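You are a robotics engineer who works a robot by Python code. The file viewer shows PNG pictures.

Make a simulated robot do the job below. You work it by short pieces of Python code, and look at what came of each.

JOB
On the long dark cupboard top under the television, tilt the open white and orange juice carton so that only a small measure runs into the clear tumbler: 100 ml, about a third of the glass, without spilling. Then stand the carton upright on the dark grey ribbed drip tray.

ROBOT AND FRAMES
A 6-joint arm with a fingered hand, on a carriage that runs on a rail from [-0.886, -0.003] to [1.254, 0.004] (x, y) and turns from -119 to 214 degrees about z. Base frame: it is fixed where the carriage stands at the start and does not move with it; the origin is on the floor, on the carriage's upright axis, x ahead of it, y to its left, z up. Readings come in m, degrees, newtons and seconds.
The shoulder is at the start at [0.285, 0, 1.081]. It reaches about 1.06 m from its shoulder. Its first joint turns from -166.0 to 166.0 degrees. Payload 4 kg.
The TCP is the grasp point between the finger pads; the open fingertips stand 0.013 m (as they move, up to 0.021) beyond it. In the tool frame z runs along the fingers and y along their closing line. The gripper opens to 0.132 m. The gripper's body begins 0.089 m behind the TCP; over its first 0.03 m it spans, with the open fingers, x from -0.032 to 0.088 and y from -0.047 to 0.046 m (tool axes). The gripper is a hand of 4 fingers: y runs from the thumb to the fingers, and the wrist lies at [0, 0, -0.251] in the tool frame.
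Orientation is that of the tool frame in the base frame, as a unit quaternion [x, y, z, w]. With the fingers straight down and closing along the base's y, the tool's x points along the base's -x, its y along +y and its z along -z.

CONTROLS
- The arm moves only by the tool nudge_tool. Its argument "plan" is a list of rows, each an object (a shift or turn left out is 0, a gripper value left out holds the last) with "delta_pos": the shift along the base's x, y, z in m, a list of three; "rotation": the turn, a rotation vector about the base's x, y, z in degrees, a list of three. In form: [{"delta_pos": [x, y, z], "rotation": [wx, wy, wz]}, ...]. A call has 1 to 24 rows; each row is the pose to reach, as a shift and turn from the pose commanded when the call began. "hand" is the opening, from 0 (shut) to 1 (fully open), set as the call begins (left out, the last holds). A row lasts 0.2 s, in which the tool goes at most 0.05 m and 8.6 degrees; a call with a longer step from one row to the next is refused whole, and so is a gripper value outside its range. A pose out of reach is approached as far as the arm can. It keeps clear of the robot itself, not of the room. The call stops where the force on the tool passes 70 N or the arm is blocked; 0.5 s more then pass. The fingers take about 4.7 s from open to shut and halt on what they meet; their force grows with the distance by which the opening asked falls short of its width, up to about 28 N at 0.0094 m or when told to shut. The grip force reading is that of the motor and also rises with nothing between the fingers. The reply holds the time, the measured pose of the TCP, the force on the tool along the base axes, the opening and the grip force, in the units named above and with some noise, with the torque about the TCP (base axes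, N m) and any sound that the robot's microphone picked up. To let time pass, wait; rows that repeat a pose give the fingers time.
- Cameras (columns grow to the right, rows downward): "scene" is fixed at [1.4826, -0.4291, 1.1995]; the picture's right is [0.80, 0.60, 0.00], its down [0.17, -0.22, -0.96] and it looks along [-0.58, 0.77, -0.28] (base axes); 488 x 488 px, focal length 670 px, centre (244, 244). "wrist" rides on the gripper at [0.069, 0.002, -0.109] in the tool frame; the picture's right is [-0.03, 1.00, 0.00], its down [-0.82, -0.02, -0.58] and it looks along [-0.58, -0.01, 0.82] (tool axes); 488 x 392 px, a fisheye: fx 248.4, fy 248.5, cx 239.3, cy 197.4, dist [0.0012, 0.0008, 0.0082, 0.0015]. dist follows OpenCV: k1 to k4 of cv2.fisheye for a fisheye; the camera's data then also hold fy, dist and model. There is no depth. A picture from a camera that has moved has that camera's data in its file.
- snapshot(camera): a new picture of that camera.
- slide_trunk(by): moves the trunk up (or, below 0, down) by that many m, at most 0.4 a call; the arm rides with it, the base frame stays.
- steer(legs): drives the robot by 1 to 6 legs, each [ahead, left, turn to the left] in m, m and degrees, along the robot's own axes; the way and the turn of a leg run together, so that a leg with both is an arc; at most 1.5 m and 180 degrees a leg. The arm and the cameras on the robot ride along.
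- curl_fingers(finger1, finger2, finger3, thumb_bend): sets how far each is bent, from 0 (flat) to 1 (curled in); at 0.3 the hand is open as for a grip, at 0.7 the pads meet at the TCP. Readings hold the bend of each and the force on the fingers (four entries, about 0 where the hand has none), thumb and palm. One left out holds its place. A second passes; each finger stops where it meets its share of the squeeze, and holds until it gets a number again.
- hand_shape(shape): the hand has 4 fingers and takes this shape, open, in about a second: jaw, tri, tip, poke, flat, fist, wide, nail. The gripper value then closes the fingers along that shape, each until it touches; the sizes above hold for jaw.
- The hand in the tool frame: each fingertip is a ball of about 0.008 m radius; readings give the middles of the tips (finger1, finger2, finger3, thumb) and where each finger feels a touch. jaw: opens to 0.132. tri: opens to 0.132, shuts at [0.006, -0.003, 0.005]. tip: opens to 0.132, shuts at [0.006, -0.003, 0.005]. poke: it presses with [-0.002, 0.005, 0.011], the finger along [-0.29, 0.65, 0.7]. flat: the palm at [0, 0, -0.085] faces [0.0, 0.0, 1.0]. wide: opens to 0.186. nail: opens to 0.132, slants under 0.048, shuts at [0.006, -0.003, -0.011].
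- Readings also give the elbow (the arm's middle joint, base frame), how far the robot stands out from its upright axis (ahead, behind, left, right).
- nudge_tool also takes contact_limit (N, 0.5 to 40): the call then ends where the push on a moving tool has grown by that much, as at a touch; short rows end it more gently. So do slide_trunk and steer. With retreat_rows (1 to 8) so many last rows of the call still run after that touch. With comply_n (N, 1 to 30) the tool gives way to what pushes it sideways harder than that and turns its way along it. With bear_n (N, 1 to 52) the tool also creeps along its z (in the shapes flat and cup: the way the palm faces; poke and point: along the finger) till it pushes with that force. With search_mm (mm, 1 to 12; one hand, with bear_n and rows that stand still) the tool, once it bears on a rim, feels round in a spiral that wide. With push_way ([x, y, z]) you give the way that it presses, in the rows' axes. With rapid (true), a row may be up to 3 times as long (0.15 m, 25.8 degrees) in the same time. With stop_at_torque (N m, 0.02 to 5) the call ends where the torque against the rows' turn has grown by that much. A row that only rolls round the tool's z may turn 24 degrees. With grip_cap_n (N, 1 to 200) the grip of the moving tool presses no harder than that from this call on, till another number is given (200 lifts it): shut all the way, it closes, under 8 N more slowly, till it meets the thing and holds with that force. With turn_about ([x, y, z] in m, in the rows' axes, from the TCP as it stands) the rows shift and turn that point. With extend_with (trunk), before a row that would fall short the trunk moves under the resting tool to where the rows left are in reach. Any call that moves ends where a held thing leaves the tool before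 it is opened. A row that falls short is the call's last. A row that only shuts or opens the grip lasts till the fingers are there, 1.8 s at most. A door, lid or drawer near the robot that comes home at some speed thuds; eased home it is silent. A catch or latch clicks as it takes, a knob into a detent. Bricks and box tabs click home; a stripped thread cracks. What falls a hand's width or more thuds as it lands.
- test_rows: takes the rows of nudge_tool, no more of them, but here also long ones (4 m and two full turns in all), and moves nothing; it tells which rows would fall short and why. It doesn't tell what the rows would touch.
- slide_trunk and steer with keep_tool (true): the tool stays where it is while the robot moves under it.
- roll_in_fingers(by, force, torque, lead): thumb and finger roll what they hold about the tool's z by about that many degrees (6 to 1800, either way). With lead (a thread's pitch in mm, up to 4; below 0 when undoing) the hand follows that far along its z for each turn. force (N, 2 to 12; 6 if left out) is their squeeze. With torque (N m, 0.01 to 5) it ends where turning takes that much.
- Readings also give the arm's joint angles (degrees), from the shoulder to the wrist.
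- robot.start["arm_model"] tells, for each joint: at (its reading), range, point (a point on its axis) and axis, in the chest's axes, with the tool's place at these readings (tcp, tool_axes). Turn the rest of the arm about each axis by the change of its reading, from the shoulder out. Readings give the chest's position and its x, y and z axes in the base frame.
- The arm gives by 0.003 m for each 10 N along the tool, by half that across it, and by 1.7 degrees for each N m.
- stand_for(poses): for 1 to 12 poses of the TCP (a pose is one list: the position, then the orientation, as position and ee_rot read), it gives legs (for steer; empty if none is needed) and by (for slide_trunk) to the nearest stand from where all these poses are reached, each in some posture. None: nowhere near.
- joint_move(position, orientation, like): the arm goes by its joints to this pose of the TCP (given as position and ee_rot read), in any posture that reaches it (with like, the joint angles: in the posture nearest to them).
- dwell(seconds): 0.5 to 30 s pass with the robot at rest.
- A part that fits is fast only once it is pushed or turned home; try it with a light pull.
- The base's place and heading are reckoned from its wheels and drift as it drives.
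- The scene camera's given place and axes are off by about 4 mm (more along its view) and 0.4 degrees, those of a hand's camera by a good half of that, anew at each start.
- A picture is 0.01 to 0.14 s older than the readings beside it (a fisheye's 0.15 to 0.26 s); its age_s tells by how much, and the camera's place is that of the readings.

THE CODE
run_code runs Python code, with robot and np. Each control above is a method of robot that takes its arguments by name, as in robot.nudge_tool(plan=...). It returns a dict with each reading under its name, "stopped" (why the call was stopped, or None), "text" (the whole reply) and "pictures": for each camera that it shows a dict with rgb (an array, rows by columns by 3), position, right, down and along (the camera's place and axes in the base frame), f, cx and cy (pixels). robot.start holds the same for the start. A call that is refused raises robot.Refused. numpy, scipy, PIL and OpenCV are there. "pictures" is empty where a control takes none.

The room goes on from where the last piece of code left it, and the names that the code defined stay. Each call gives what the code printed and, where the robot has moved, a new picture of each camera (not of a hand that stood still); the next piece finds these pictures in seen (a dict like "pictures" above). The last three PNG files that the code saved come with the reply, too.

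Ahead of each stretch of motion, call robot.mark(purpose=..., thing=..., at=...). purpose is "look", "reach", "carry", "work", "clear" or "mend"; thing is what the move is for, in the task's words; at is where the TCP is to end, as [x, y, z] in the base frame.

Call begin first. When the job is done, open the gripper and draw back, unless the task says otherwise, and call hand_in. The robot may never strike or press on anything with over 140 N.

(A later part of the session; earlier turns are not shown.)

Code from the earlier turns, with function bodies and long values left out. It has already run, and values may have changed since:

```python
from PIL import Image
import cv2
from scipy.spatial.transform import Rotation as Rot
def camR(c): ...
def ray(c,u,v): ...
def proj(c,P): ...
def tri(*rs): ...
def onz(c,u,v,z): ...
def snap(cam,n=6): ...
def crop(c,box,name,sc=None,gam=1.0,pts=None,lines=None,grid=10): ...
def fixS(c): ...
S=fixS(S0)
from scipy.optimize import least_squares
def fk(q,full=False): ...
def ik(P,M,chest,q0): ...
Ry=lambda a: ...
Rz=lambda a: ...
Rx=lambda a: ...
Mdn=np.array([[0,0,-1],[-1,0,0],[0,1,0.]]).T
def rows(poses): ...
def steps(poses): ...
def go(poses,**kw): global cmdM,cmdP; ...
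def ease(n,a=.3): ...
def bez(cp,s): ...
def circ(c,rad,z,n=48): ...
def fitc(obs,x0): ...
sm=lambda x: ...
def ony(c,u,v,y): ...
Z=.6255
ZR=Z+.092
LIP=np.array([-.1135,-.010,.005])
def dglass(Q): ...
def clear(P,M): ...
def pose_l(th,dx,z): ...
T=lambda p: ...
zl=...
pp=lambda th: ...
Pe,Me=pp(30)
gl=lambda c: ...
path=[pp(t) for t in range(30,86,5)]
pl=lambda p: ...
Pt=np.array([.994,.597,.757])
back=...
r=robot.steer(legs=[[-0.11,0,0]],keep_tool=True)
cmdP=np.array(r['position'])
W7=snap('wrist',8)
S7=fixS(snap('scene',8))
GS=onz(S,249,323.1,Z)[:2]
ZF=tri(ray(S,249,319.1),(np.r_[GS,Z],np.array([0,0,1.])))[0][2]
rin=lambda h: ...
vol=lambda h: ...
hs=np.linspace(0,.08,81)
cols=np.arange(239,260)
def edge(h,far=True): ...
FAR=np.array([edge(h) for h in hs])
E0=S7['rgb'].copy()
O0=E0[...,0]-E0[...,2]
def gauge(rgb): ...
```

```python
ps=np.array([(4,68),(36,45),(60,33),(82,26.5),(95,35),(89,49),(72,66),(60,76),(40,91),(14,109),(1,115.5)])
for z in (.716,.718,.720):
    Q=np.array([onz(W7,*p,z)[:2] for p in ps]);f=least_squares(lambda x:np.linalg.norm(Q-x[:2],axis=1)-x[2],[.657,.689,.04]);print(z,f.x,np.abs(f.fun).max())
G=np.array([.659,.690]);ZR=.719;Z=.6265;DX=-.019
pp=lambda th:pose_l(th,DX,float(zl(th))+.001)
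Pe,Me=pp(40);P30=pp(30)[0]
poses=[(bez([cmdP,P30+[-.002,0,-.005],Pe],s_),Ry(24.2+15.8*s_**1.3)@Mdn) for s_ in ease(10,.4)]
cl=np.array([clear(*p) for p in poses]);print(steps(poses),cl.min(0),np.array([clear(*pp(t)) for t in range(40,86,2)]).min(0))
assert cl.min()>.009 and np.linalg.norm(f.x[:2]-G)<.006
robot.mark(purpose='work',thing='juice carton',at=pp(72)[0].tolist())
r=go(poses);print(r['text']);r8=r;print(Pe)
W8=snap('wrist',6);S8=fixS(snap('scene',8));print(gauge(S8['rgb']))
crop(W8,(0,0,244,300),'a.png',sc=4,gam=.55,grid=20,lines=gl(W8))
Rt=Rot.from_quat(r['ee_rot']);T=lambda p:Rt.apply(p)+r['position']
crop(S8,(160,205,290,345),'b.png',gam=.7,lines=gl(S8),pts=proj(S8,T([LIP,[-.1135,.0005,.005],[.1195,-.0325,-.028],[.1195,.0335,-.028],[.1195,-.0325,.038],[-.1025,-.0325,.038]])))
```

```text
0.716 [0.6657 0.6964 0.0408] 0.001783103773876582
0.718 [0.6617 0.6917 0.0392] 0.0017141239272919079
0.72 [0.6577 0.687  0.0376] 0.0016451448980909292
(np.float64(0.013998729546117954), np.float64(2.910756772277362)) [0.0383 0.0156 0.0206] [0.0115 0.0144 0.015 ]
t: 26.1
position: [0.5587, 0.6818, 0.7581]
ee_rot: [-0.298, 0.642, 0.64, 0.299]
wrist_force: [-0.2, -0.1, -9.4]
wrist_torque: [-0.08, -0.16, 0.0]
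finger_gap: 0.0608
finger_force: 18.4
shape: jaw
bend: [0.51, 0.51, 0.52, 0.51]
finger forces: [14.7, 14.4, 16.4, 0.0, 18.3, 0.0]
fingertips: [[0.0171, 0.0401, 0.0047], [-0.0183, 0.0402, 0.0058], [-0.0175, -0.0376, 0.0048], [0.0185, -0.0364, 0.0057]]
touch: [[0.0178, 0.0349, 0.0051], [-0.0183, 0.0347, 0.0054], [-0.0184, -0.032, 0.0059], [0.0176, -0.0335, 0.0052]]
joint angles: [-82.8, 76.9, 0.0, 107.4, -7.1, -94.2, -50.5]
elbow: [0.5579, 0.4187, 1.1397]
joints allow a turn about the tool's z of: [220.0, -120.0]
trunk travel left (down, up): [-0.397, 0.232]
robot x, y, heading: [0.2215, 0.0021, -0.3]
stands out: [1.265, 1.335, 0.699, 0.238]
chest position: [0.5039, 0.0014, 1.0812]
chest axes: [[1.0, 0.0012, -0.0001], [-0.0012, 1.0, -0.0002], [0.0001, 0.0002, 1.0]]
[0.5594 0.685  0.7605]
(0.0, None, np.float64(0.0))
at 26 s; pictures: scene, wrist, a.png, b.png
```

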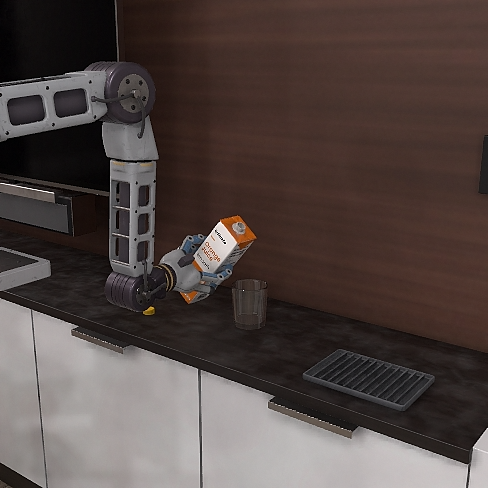

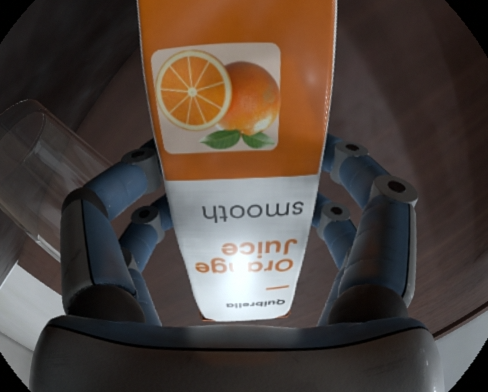

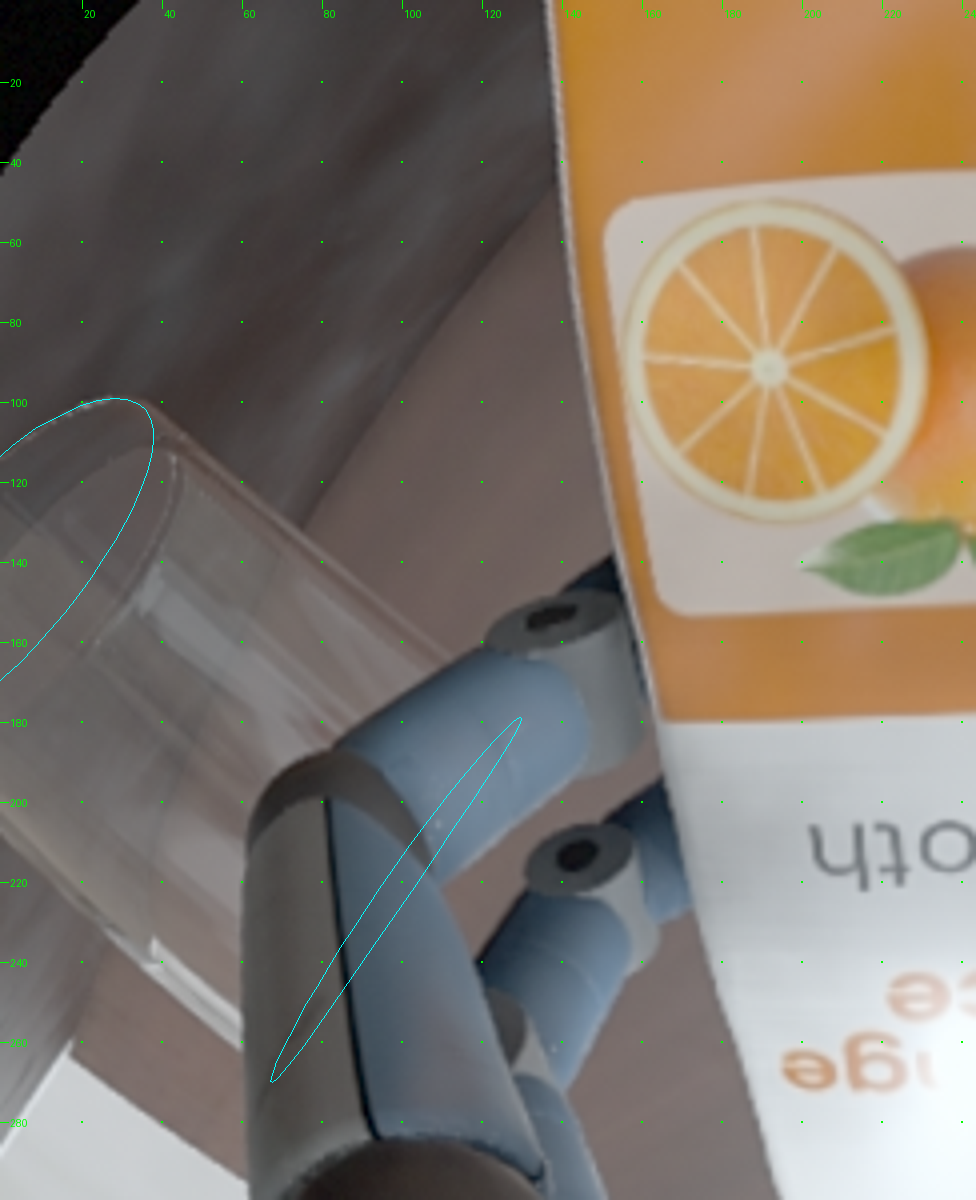

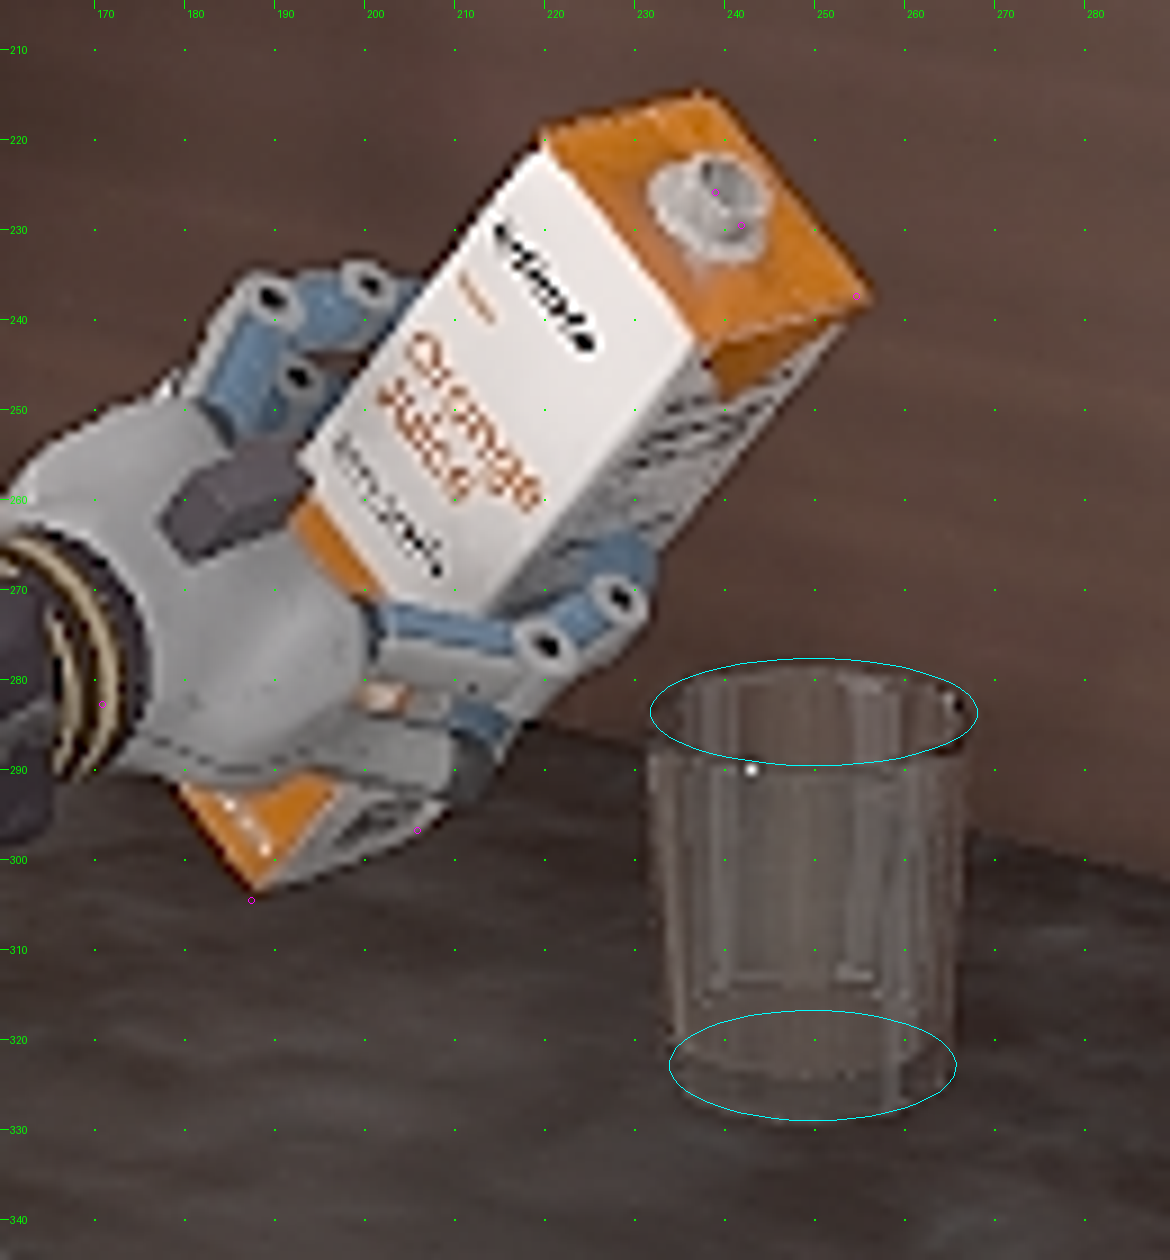

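```python
def air(th):
    t=np.tan(np.radians(th));return .5*(.0105-.011/t+.0325)**2*t*.065*1e6
th=40.;log=[];V=0.;Q=0.;tp=r8['t'];nflow=0;over=1.0;why='';hold=0;TH0=None
robot.mark(purpose='work',thing='juice carton',at=pp(72)[0].tolist())
try:
    for it in range(30):
        dV=air(th+1.5)-air(th+.5)
        if nflow==0: d=6. if th<52 else (4. if th<64 else 3.)
        else:
            Qt=13. if V<55 else 10.
            d=(Qt*1.5+(Qt-Q)*1.0)/dV
            d=min(d,.8*(100-V-Q*1.0)/dV,4.)
            d=max(d,.6 if Q<4 else .1)
            if sx is not None and sx>.018: d=.05
        n=4 if d>3.5 else (3 if d>1.5 else 2)
        r=go([pp(th+d*(i+1)/n) for i in range(n)]);th+=d
        Vn,sx,ref=gauge(r['pictures']['scene']['rgb']);dt=r['t']-tp;tp=r['t']
        Q=max(0.,(Vn-V)/dt);V=Vn;over=dt-.2*n
        if sx is not None or V>2: nflow+=1
        log.append((th,r,V,sx));print(r['t'],round(th,1),'V',round(V,1),'Q',round(Q,1),'sx',sx,'ref',round(ref),'F',r['wrist_force'],r['position'])
        if r['stopped'] or any(k.startswith('out of reach') for k in r): why='stopped';break
        if sx is not None and not -.03<sx<.028: why='stream near rim';break
        if (nflow>=4 and V<3) or (nflow==0 and th>74) or th>84: why='gauge doubtful';break
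        if len(log)>1 and np.mean([l[1]['wrist_force'][2] for l in log[-2:]])>-7.3: why='weight';break
        Ts=over+.35
        if V+Q*(Ts+over+.4)>=99:
            hold=int(np.clip(round(((99-V)/max(Q,1)-Ts)/.2),0,7));why='measure';break
finally:
    poses=[pp(th+.03*(i+1)) for i in range(hold)]+[pp(max(th-a,35)) for a in (3,8,13,18,22,25,26)]
    r=go(poses);thmax=th;th=max(th-26,35)
print(why,hold);print(r['text']);r9=r
print(gauge(r['pictures']['scene']['rgb']))
S9=fixS(snap('scene',6));W9=snap('wrist',4);print(gauge(S9['rgb']))
tiles=[np.asarray(l[1]['pictures']['scene']['rgb'])[225:335,215:280] for l in log[-12:]]
while len(tiles)<12: tiles.append(tiles[0]*0)
Image.fromarray(np.vstack([np.hstack(tiles[:6]),np.hstack(tiles[6:])])).resize((65*6*4,110*2*4),Image.BICUBIC).save('a.png')
crop(S9,(190,230,300,350),'b.png',gam=.7)
crop(W9,(0,80,244,340),'c.png',sc=4,gam=.6,grid=20)
```

```text
Traceback (most recent call last):
  File "code25", line 18, in <module>
    Vn,sx,ref=gauge(r['pictures']['scene']['rgb']);dt=r['t']-tp;tp=r['t']
                    ~~~~~~~~~~~~~^^^^^^^^^
KeyError: 'scene'
at 29 s; pictures: scene, wrist
```

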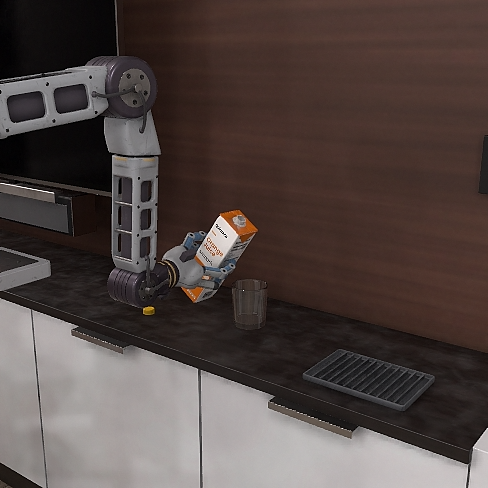

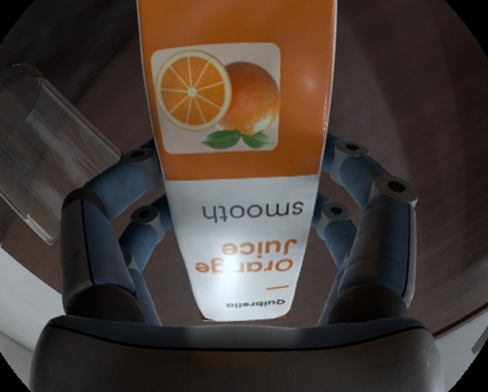

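```python
print(r['text'],th,cmdP,r['pictures'].keys())
import time
t0=time.time();s_=robot.snapshot(camera='scene');t1=time.time();print(s_['taken'],gauge(s_['pictures']['scene']['rgb']),t1-t0,time.time()-t1)
crop(fixS(snap('scene',6)),(160,205,290,345),'b.png',gam=.7)
```

```text
t: 28.8
position: [0.5664, 0.6837, 0.7693]
ee_rot: [-0.323, 0.629, 0.627, 0.326]
wrist_force: [0.4, 0.0, -8.6]
mean force: [0.28, 0.32, -8.68]
wrist_torque: [-0.06, -0.1, 0.01]
finger_gap: 0.0607
finger_force: 18.0
shape: jaw
bend: [0.51, 0.51, 0.52, 0.51]
finger forces: [14.9, 14.4, 16.5, 0.0, 17.9, 0.1]
fingertips: [[0.0171, 0.0401, 0.0047], [-0.0183, 0.0402, 0.0058], [-0.0175, -0.0376, 0.0048], [0.0178, -0.0368, 0.0049]]
touch: [[0.0179, 0.0354, 0.0054], [-0.0181, 0.0349, 0.0048], [-0.0177, -0.0321, 0.0047], [0.017, -0.0323, 0.0053]]
joint angles: [-81.8, 75.6, 0.0, 108.3, -8.0, -93.8, -55.2]
elbow: [0.5634, 0.417, 1.144]
joints allow a turn about the tool's z of: [220.0, -110.0]
trunk travel left (down, up): [-0.397, 0.232]
robot x, y, heading: [0.2215, 0.0021, -0.3]
stands out: [1.265, 1.335, 0.699, 0.238]
chest position: [0.5039, 0.0014, 1.0812]
chest axes: [[1.0, 0.0012, -0.0001], [-0.0012, 1.0, -0.0002], [0.0001, 0.0002, 1.0]] 35 [0.5667 0.685  0.7698] dict_keys([])
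 (0.0, None, np.float64(-0.375)) 0.6060078144073486 0.003202676773071289
at 29 s; pictures: b.png
```

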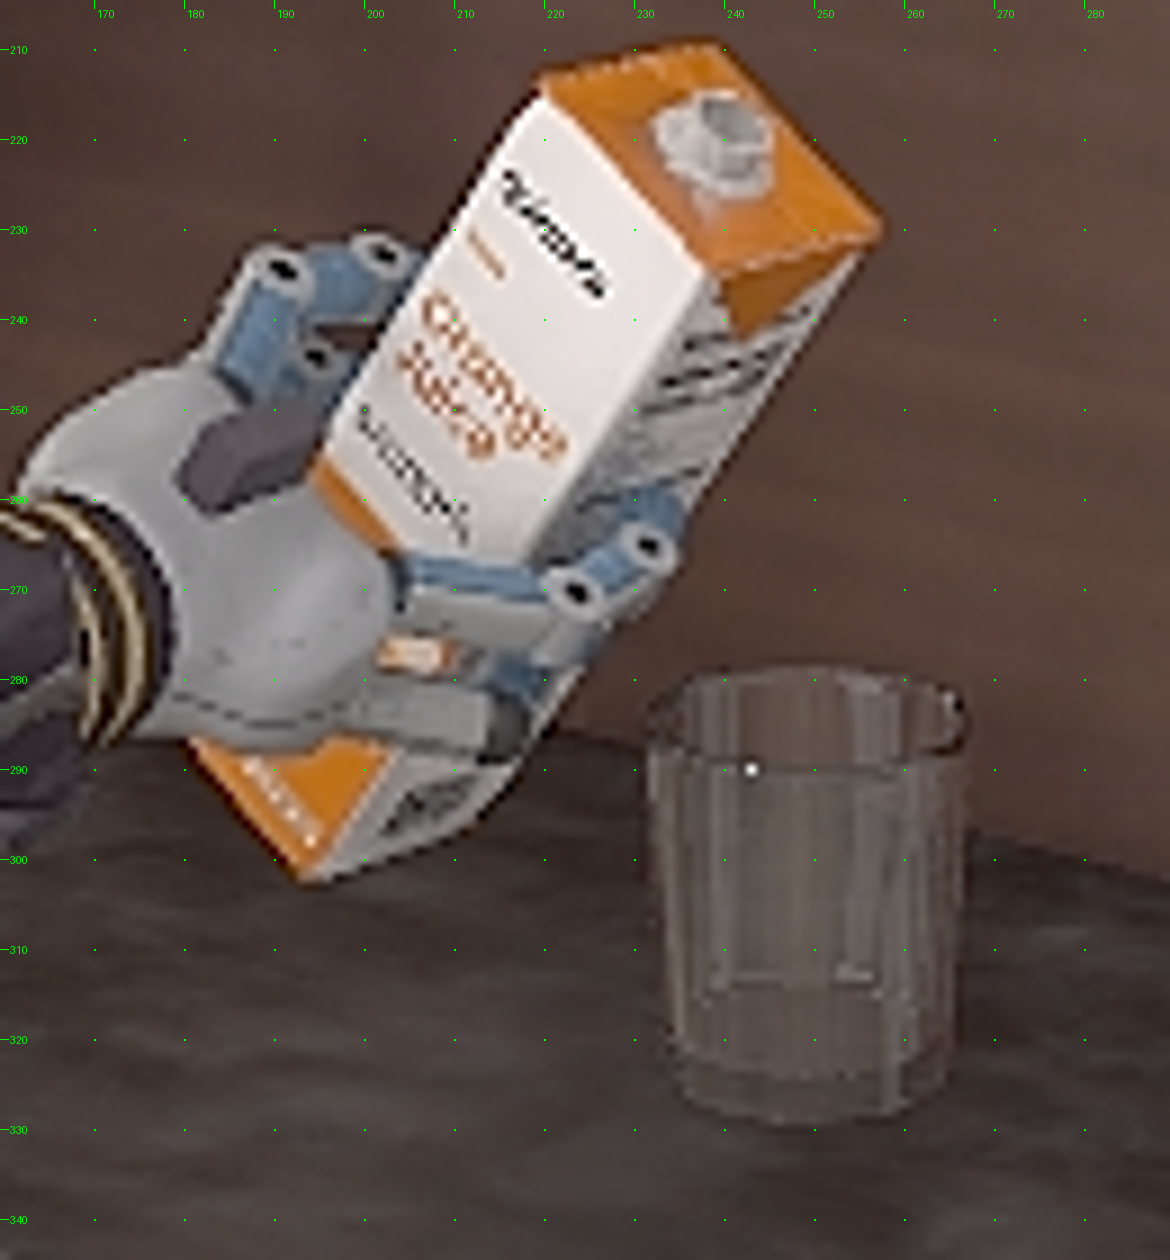

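```python
th=35.;log=[];V=0.;Q=0.;tp=r['t'];nflow=0;over=1.0;why='';hold=0;sx=None
robot.mark(purpose='work',thing='juice carton',at=pp(72)[0].tolist())
try:
    for it in range(30):
        dV=air(th+1.5)-air(th+.5)
        if nflow==0: d=16. if th<40 else (5. if th<55 else (4. if th<64 else 3.))
        else:
            Qt=13. if V<55 else 10.
            d=(Qt*1.7+(Qt-Q)*.8)/dV
            d=min(d,.8*(100-V-Q*1.0)/dV,4.)
            d=max(d,.6 if Q<4 else .1)
            if sx is not None and sx>.018: d=.05
        n=8 if d>10 else (4 if d>3.5 else (3 if d>1.5 else 2))
        r=go([pp(th+d*s_) for s_ in (ease(n) if n>4 else np.arange(1,n+1)/n)]);th+=d
        im=robot.snapshot(camera='scene')['pictures']['scene']['rgb']
        Vn,sx,ref=gauge(im);dt=r['t']-tp;tp=r['t']
        Q=max(0.,(Vn-V)/dt);V=Vn;over=dt-.2*n
        if sx is not None or V>2: nflow+=1
        log.append((th,r,V,sx,im));print(r['t'],round(th,1),'V',round(V,1),'Q',round(Q,1),'sx',sx,'ref',round(ref),'F',r['wrist_force'],r['position'])
        if r['stopped'] or any(k.startswith('out of reach') for k in r): why='stopped';break
        if sx is not None and not -.03<sx<.028: why='stream near rim';break
        if (nflow>=4 and V<3) or (nflow==0 and th>74) or th>84: why='gauge doubtful';break
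        if len(log)>1 and np.mean([l[1]['wrist_force'][2] for l in log[-2:]])>-7.3: why='weight';break
        Ts=.8+.6*max(over-.4,0)
        if V+Q*(Ts+over+.4)>=99:
            hold=int(np.clip(round(((99-V)/max(Q,1)-Ts)/.2),0,7));why='measure';break
finally:
    poses=[pp(th+.03*(i+1)) for i in range(hold)]+[pp(max(th-a,35)) for a in (3,8,13,18,22,25,26)]
    r=go(poses);thmax=th;th=max(th-26,35)
print(why,hold);print(r['text']);r9=r
S9=fixS(snap('scene',6));W9=snap('wrist',4);print(gauge(S9['rgb']))
tiles=[np.asarray(l[4])[225:335,215:280] for l in log[-12:]]
while len(tiles)<12: tiles.append(tiles[0]*0)
Image.fromarray(np.vstack([np.hstack(tiles[:6]),np.hstack(tiles[6:])])).resize((65*6*4,110*2*4),Image.BICUBIC).save('a.png')
crop(S9,(190,230,300,350),'b.png',gam=.7)
crop(W9,(0,80,244,340),'c.png',sc=4,gam=.6,grid=20)
```

```text
30.8 51.0 V 0.0 Q 0.0 sx None ref 0 F [0.1, 0.0, -9.8] [0.5462, 0.6841, 0.7425]
32.0 56.0 V 0.0 Q 0.0 sx None ref 0 F [0.2, -0.1, -9.1] [0.5393, 0.6842, 0.7354]
33.2 60.0 V 0.0 Q 0.0 sx None ref 0 F [0.1, 0.8, -8.8] [0.5363, 0.6836, 0.7329]
34.9 64.0 V 0.0 Q 0.0 sx None ref 0 F [-0.6, -0.4, -9.1] [0.5329, 0.6842, 0.7318]
36.3 67.0 V 0.0 Q 0.0 sx None ref 0 F [-0.6, 0.3, -8.5] [0.533, 0.6834, 0.7316]
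37.9 70.0 V 0.0 Q 0.0 sx None ref 0 F [0.1, 0.3, -8.0] [0.5304, 0.6838, 0.7354]
39.6 73.0 V 0.0 Q 0.0 sx None ref 4 F [-0.6, -0.5, -8.5] [0.5288, 0.6831, 0.7392]
41.2 76.0 V 0.0 Q 0.0 sx 0.004003765846111214 ref 105 F [0.1, -0.1, -8.7] [0.5271, 0.6831, 0.7434]
42.8 77.6 V 35.6 Q 22.2 sx 0.004981263160895607 ref 114 F [0.0, -0.5, -9.2] [0.528, 0.6832, 0.7452]
44.0 78.1 V 47.9 Q 10.2 sx 0.00507283134488109 ref 124 F [-0.1, -0.2, -9.0] [0.5278, 0.6835, 0.7468]
45.5 78.9 V 59.6 Q 7.8 sx 0.005581772588061306 ref 139 F [0.2, 1.0, -8.1] [0.5278, 0.6836, 0.7462]
46.9 79.5 V 75.4 Q 11.2 sx 0.002173829957477621 ref 147 F [0.3, -0.5, -8.3] [0.527, 0.6836, 0.7474]
measure 5
t: 50.4
position: [0.5432, 0.6835, 0.7403]
ee_rot: [-0.22, 0.672, 0.672, 0.222]
wrist_force: [0.1, 0.6, -8.3]
wrist_torque: [-0.05, -0.17, -0.01]
finger_gap: 0.0606
finger_force: 18.1
shape: jaw
bend: [0.52, 0.52, 0.52, 0.51]
finger forces: [15.5, 17.0, 19.4, 0.1, 19.5, 0.0]
fingertips: [[0.0171, 0.0391, 0.0051], [-0.0184, 0.0384, 0.005], [-0.0174, -0.0381, 0.0052], [0.0197, -0.038, 0.0058]]
touch: [[0.0181, 0.0342, 0.0042], [-0.0178, 0.033, 0.0051], [-0.0181, -0.0328, 0.0048], [0.0197, -0.0342, 0.0052]]
joint angles: [-84.9, 79.7, 0.0, 105.1, -4.8, -94.7, -36.9]
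elbow: [0.5423, 0.423, 1.1191]
joints allow a turn about the tool's z of: [210.0, -130.0]
trunk travel left (down, up): [-0.397, 0.232]
robot x, y, heading: [0.2215, 0.0021, -0.3]
stands out: [1.265, 1.335, 0.699, 0.238]
chest position: [0.5039, 0.0014, 1.0812]
chest axes: [[1.0, 0.0012, -0.0001], [-0.0012, 1.0, -0.0002], [0.0001, 0.0002, 1.0]]
(85.40961340650226, None, np.float64(146.45833333333334))
at 50 s; pictures: scene, wrist, a.png, b.png, c.png
```

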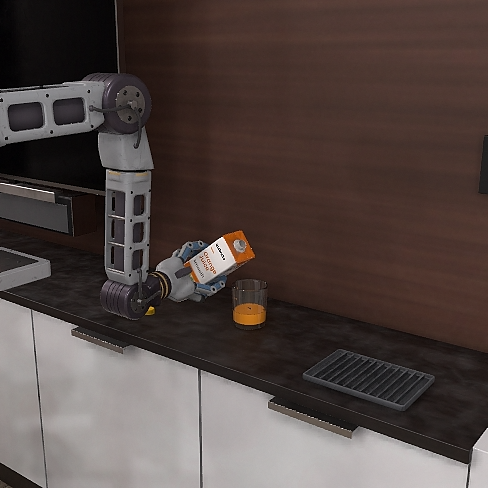

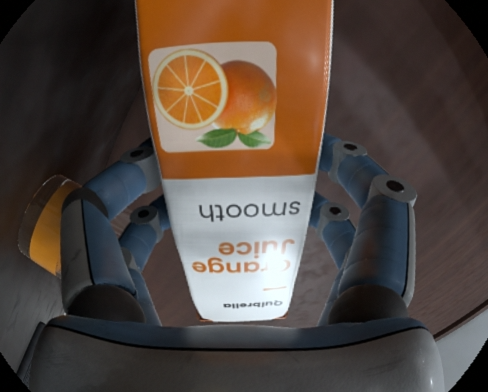

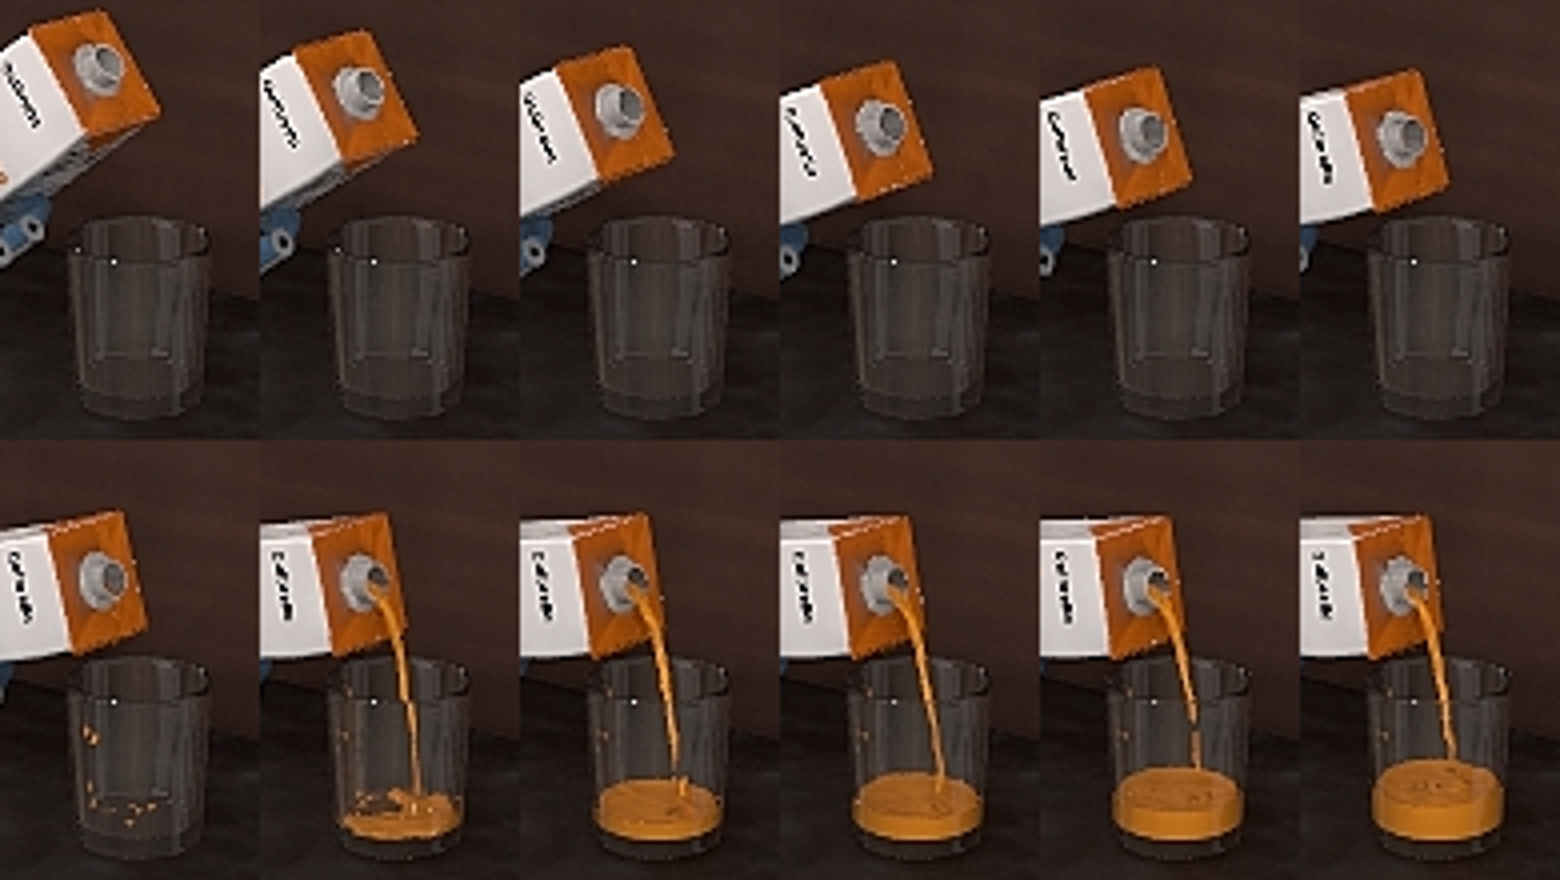

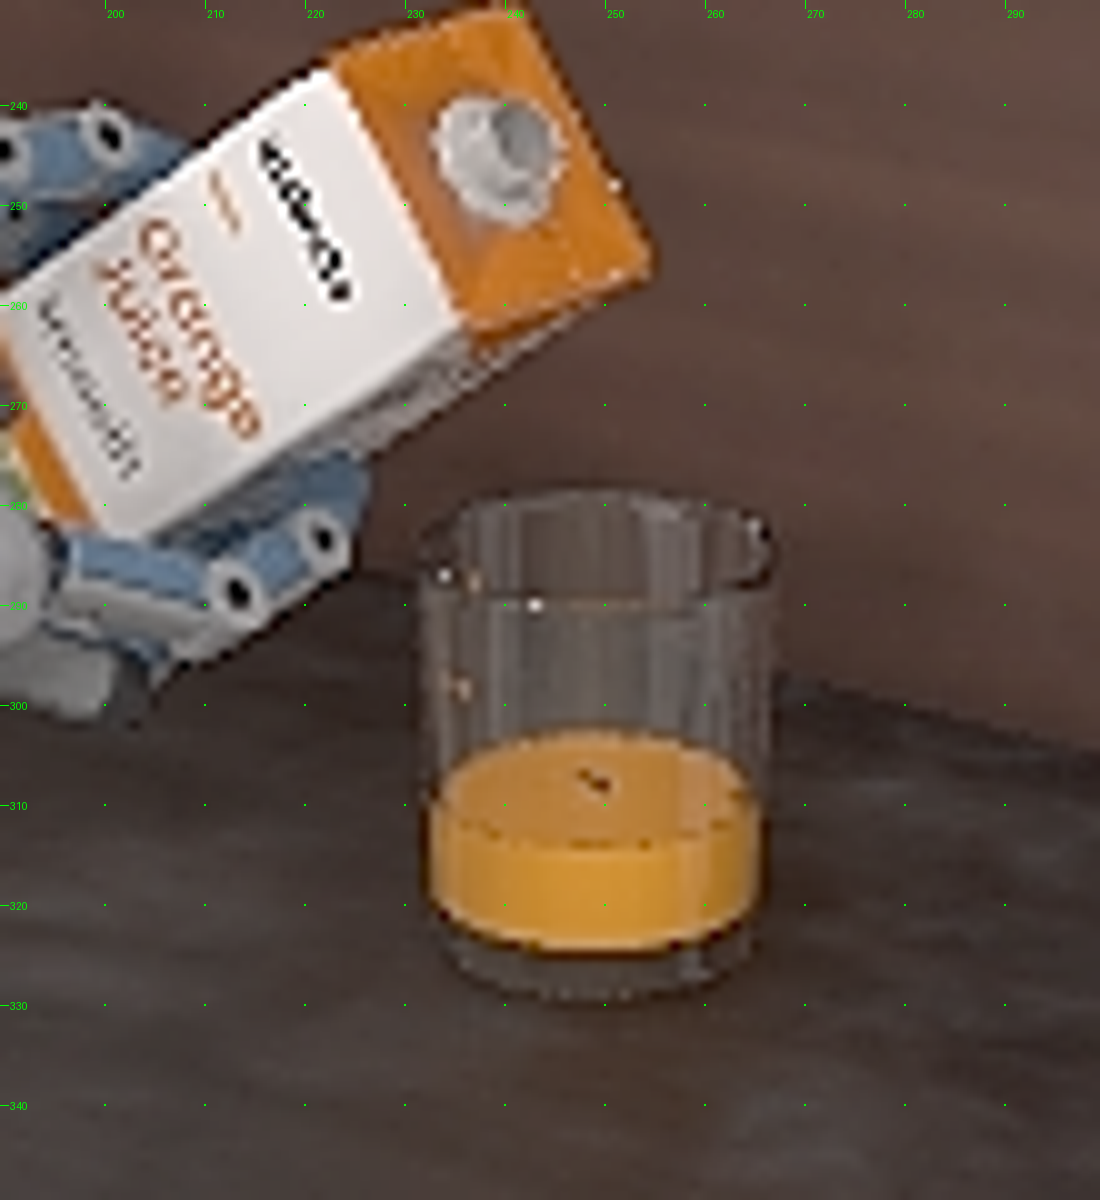

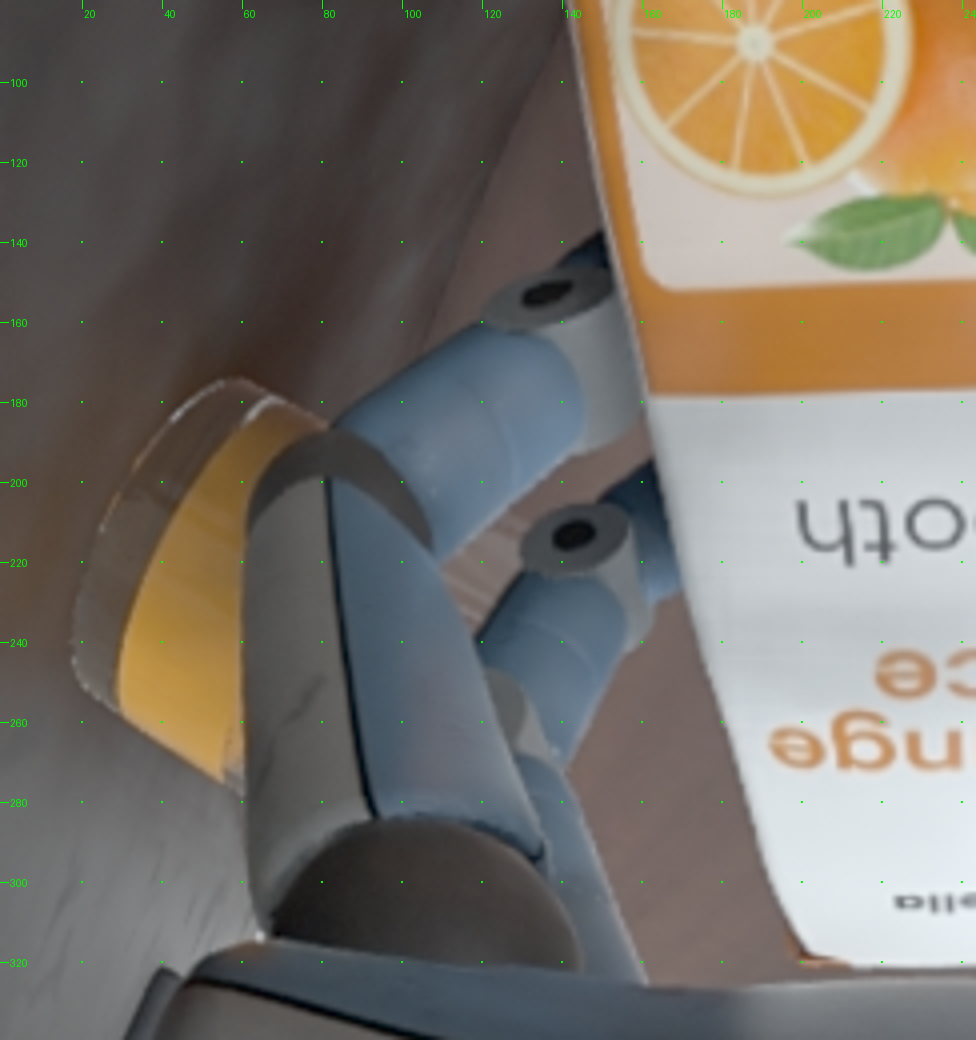

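```python
W9=snap('wrist',10);S9=fixS(snap('scene',12))
crop(W8,(0,85,130,275),'a.png',sc=7,gam=.5,grid=10)
crop(W9,(5,165,105,290),'b.png',sc=11,gam=.55,grid=10)
crop(S9,(225,274,275,334),'c.png',sc=22,gam=.7,grid=5)
print(gauge(S9['rgb']))
o=S9['rgb'][...,0]-S9['rgb'][...,2]
print(np.round(S9['rgb'][299:329,245:253].mean(1)).T)
print(np.round(S9['rgb'][310:319:4,229:270].mean(2)))
```

```text
(85.36881548699385, None, np.float64(146.625))
[[ 66.  66.  68.  66. 118. 161. 158. 159. 146. 138. 159. 162. 162. 162. 162. 153. 196. 192. 191. 190. 189. 188. 187. 186. 185. 176.  40.  46.  47.  46.]
 [ 57.  57.  58.  46.  80. 105.  96.  97.  88.  81.  99.  97.  95.  96.  96.  85. 123. 115. 114. 114. 113. 113. 111. 111. 115. 123.  11.  33.  37.  36.]
 [ 51.  51.  51.  32.  48.  55.  37.  39.  36.  33.  43.  38.  34.  34.  34.  16.  43.  29.  27.  27.  27.  27.  26.  27.  37.  67.   0.  24.  32.  30.]]
[[ 28.  27.  23.  28.  60.  62.  95.  90.  89.  92.  92.  94.  94.  94.  95.  92.  96.  96. 103.  99. 100. 104.  99.  97.  96.  94.  93.  92.  90. 100. 103.
  100.  94. 103.  78.  53.  51.  26.  19.  25.  28.]
 [ 26.  27.  24.  11.  82.  87.  97.  91.  95.  97. 101. 108.  92. 107.  97.  91.  94.  97.  75.  71.  81.  75.  89.  96.  97.  65. 101.  95. 105. 114. 109.
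  104.  85.  80.  76.  73.  65.  13.  25.  25.  24.]
 [ 28.  28.  27.  13.  64.  81.  93.  89.  91.  94.  97. 101. 101. 103. 104. 107. 109. 109. 111. 111. 112. 112. 110. 110. 110. 107. 106. 103. 100. 106. 101.
   96.  83.  78.  72.  70.  48.   9.  16.  19.  19.]]
at 50 s; pictures: a.png, b.png, c.png
```

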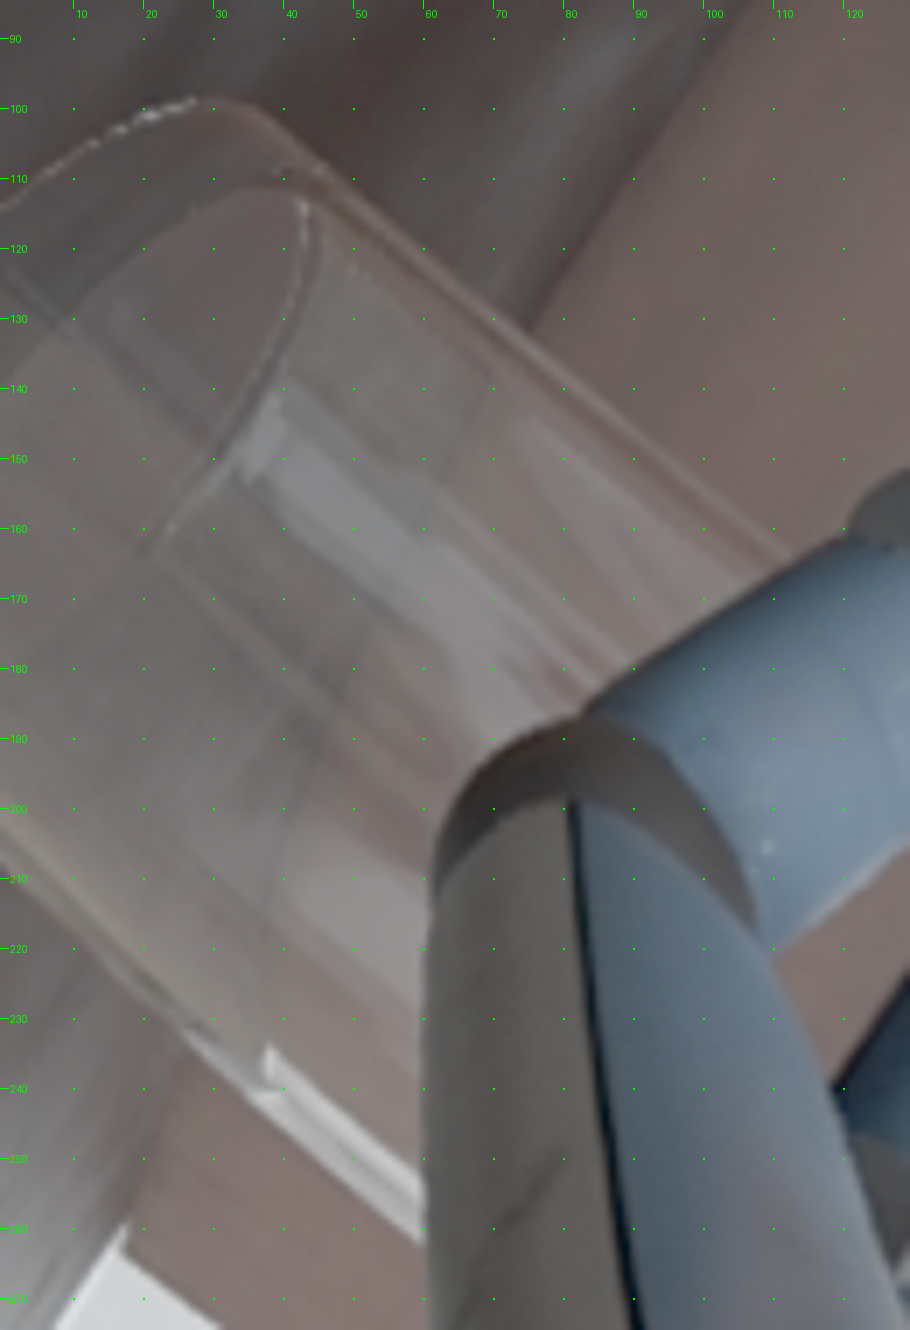

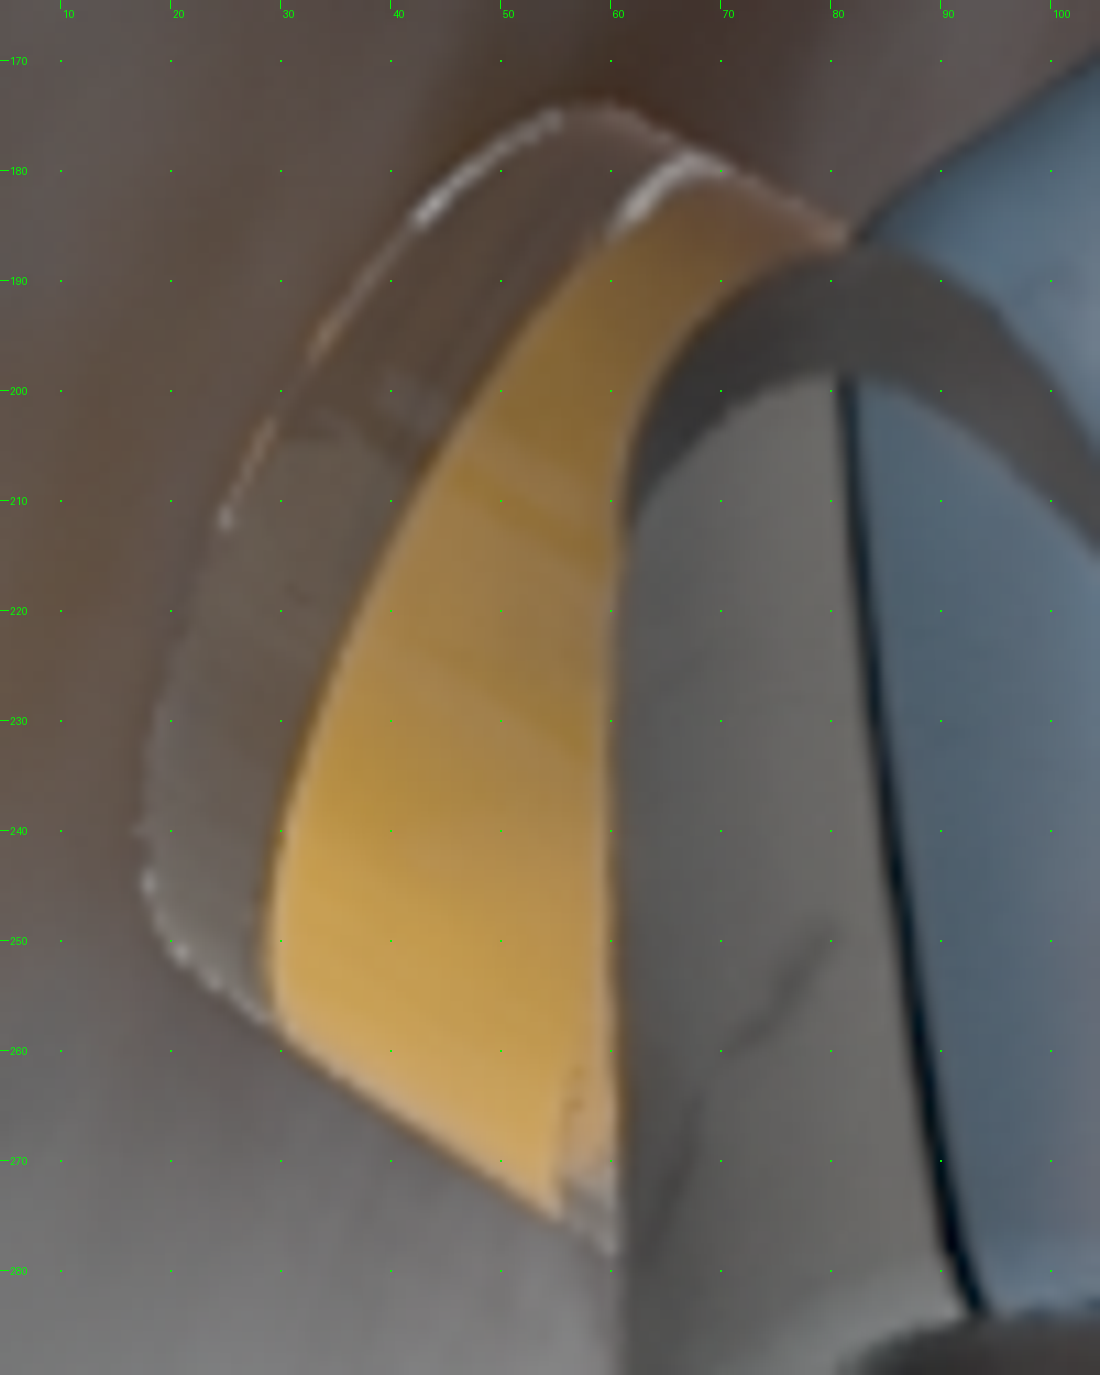

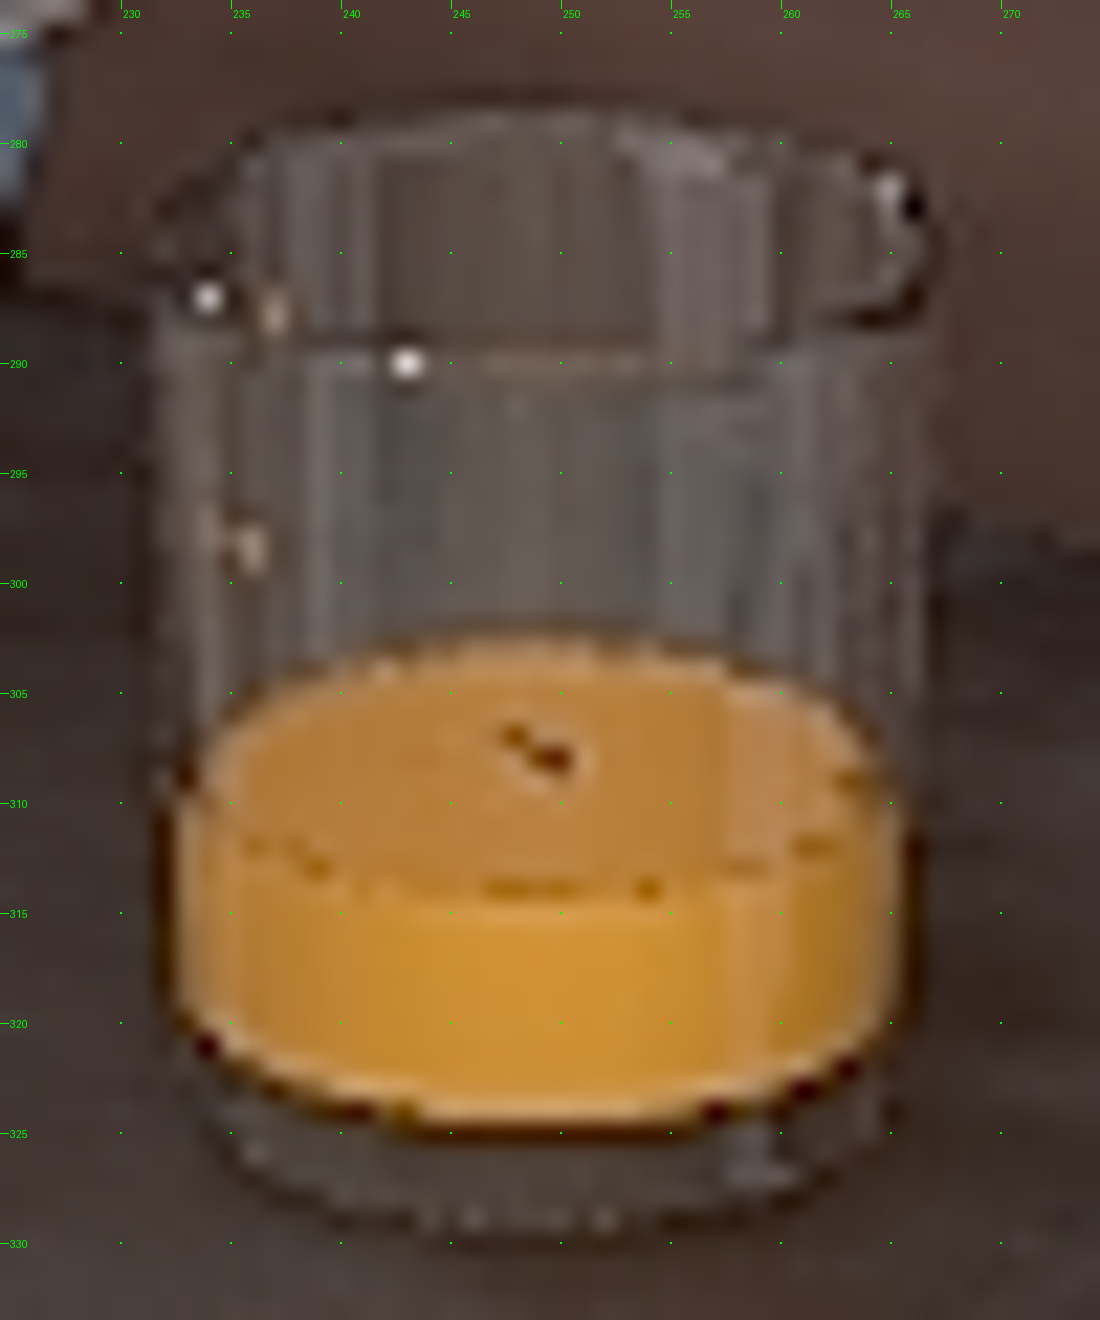

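```python
r=robot.dwell(seconds=3);print(r['t'],r['mean force'],r['position'])
S10=fixS(snap('scene',6));print(gauge(S10['rgb']))
crop(S10,(150,220,350,400),'a.png',gam=.6,grid=20)
```

```text
53.4 [0.1, -0.09, -7.94] [0.5431, 0.6834, 0.7402]
(85.21712497254408, None, np.float64(146.16666666666666))
at 53 s; pictures: scene, wrist, a.png
```

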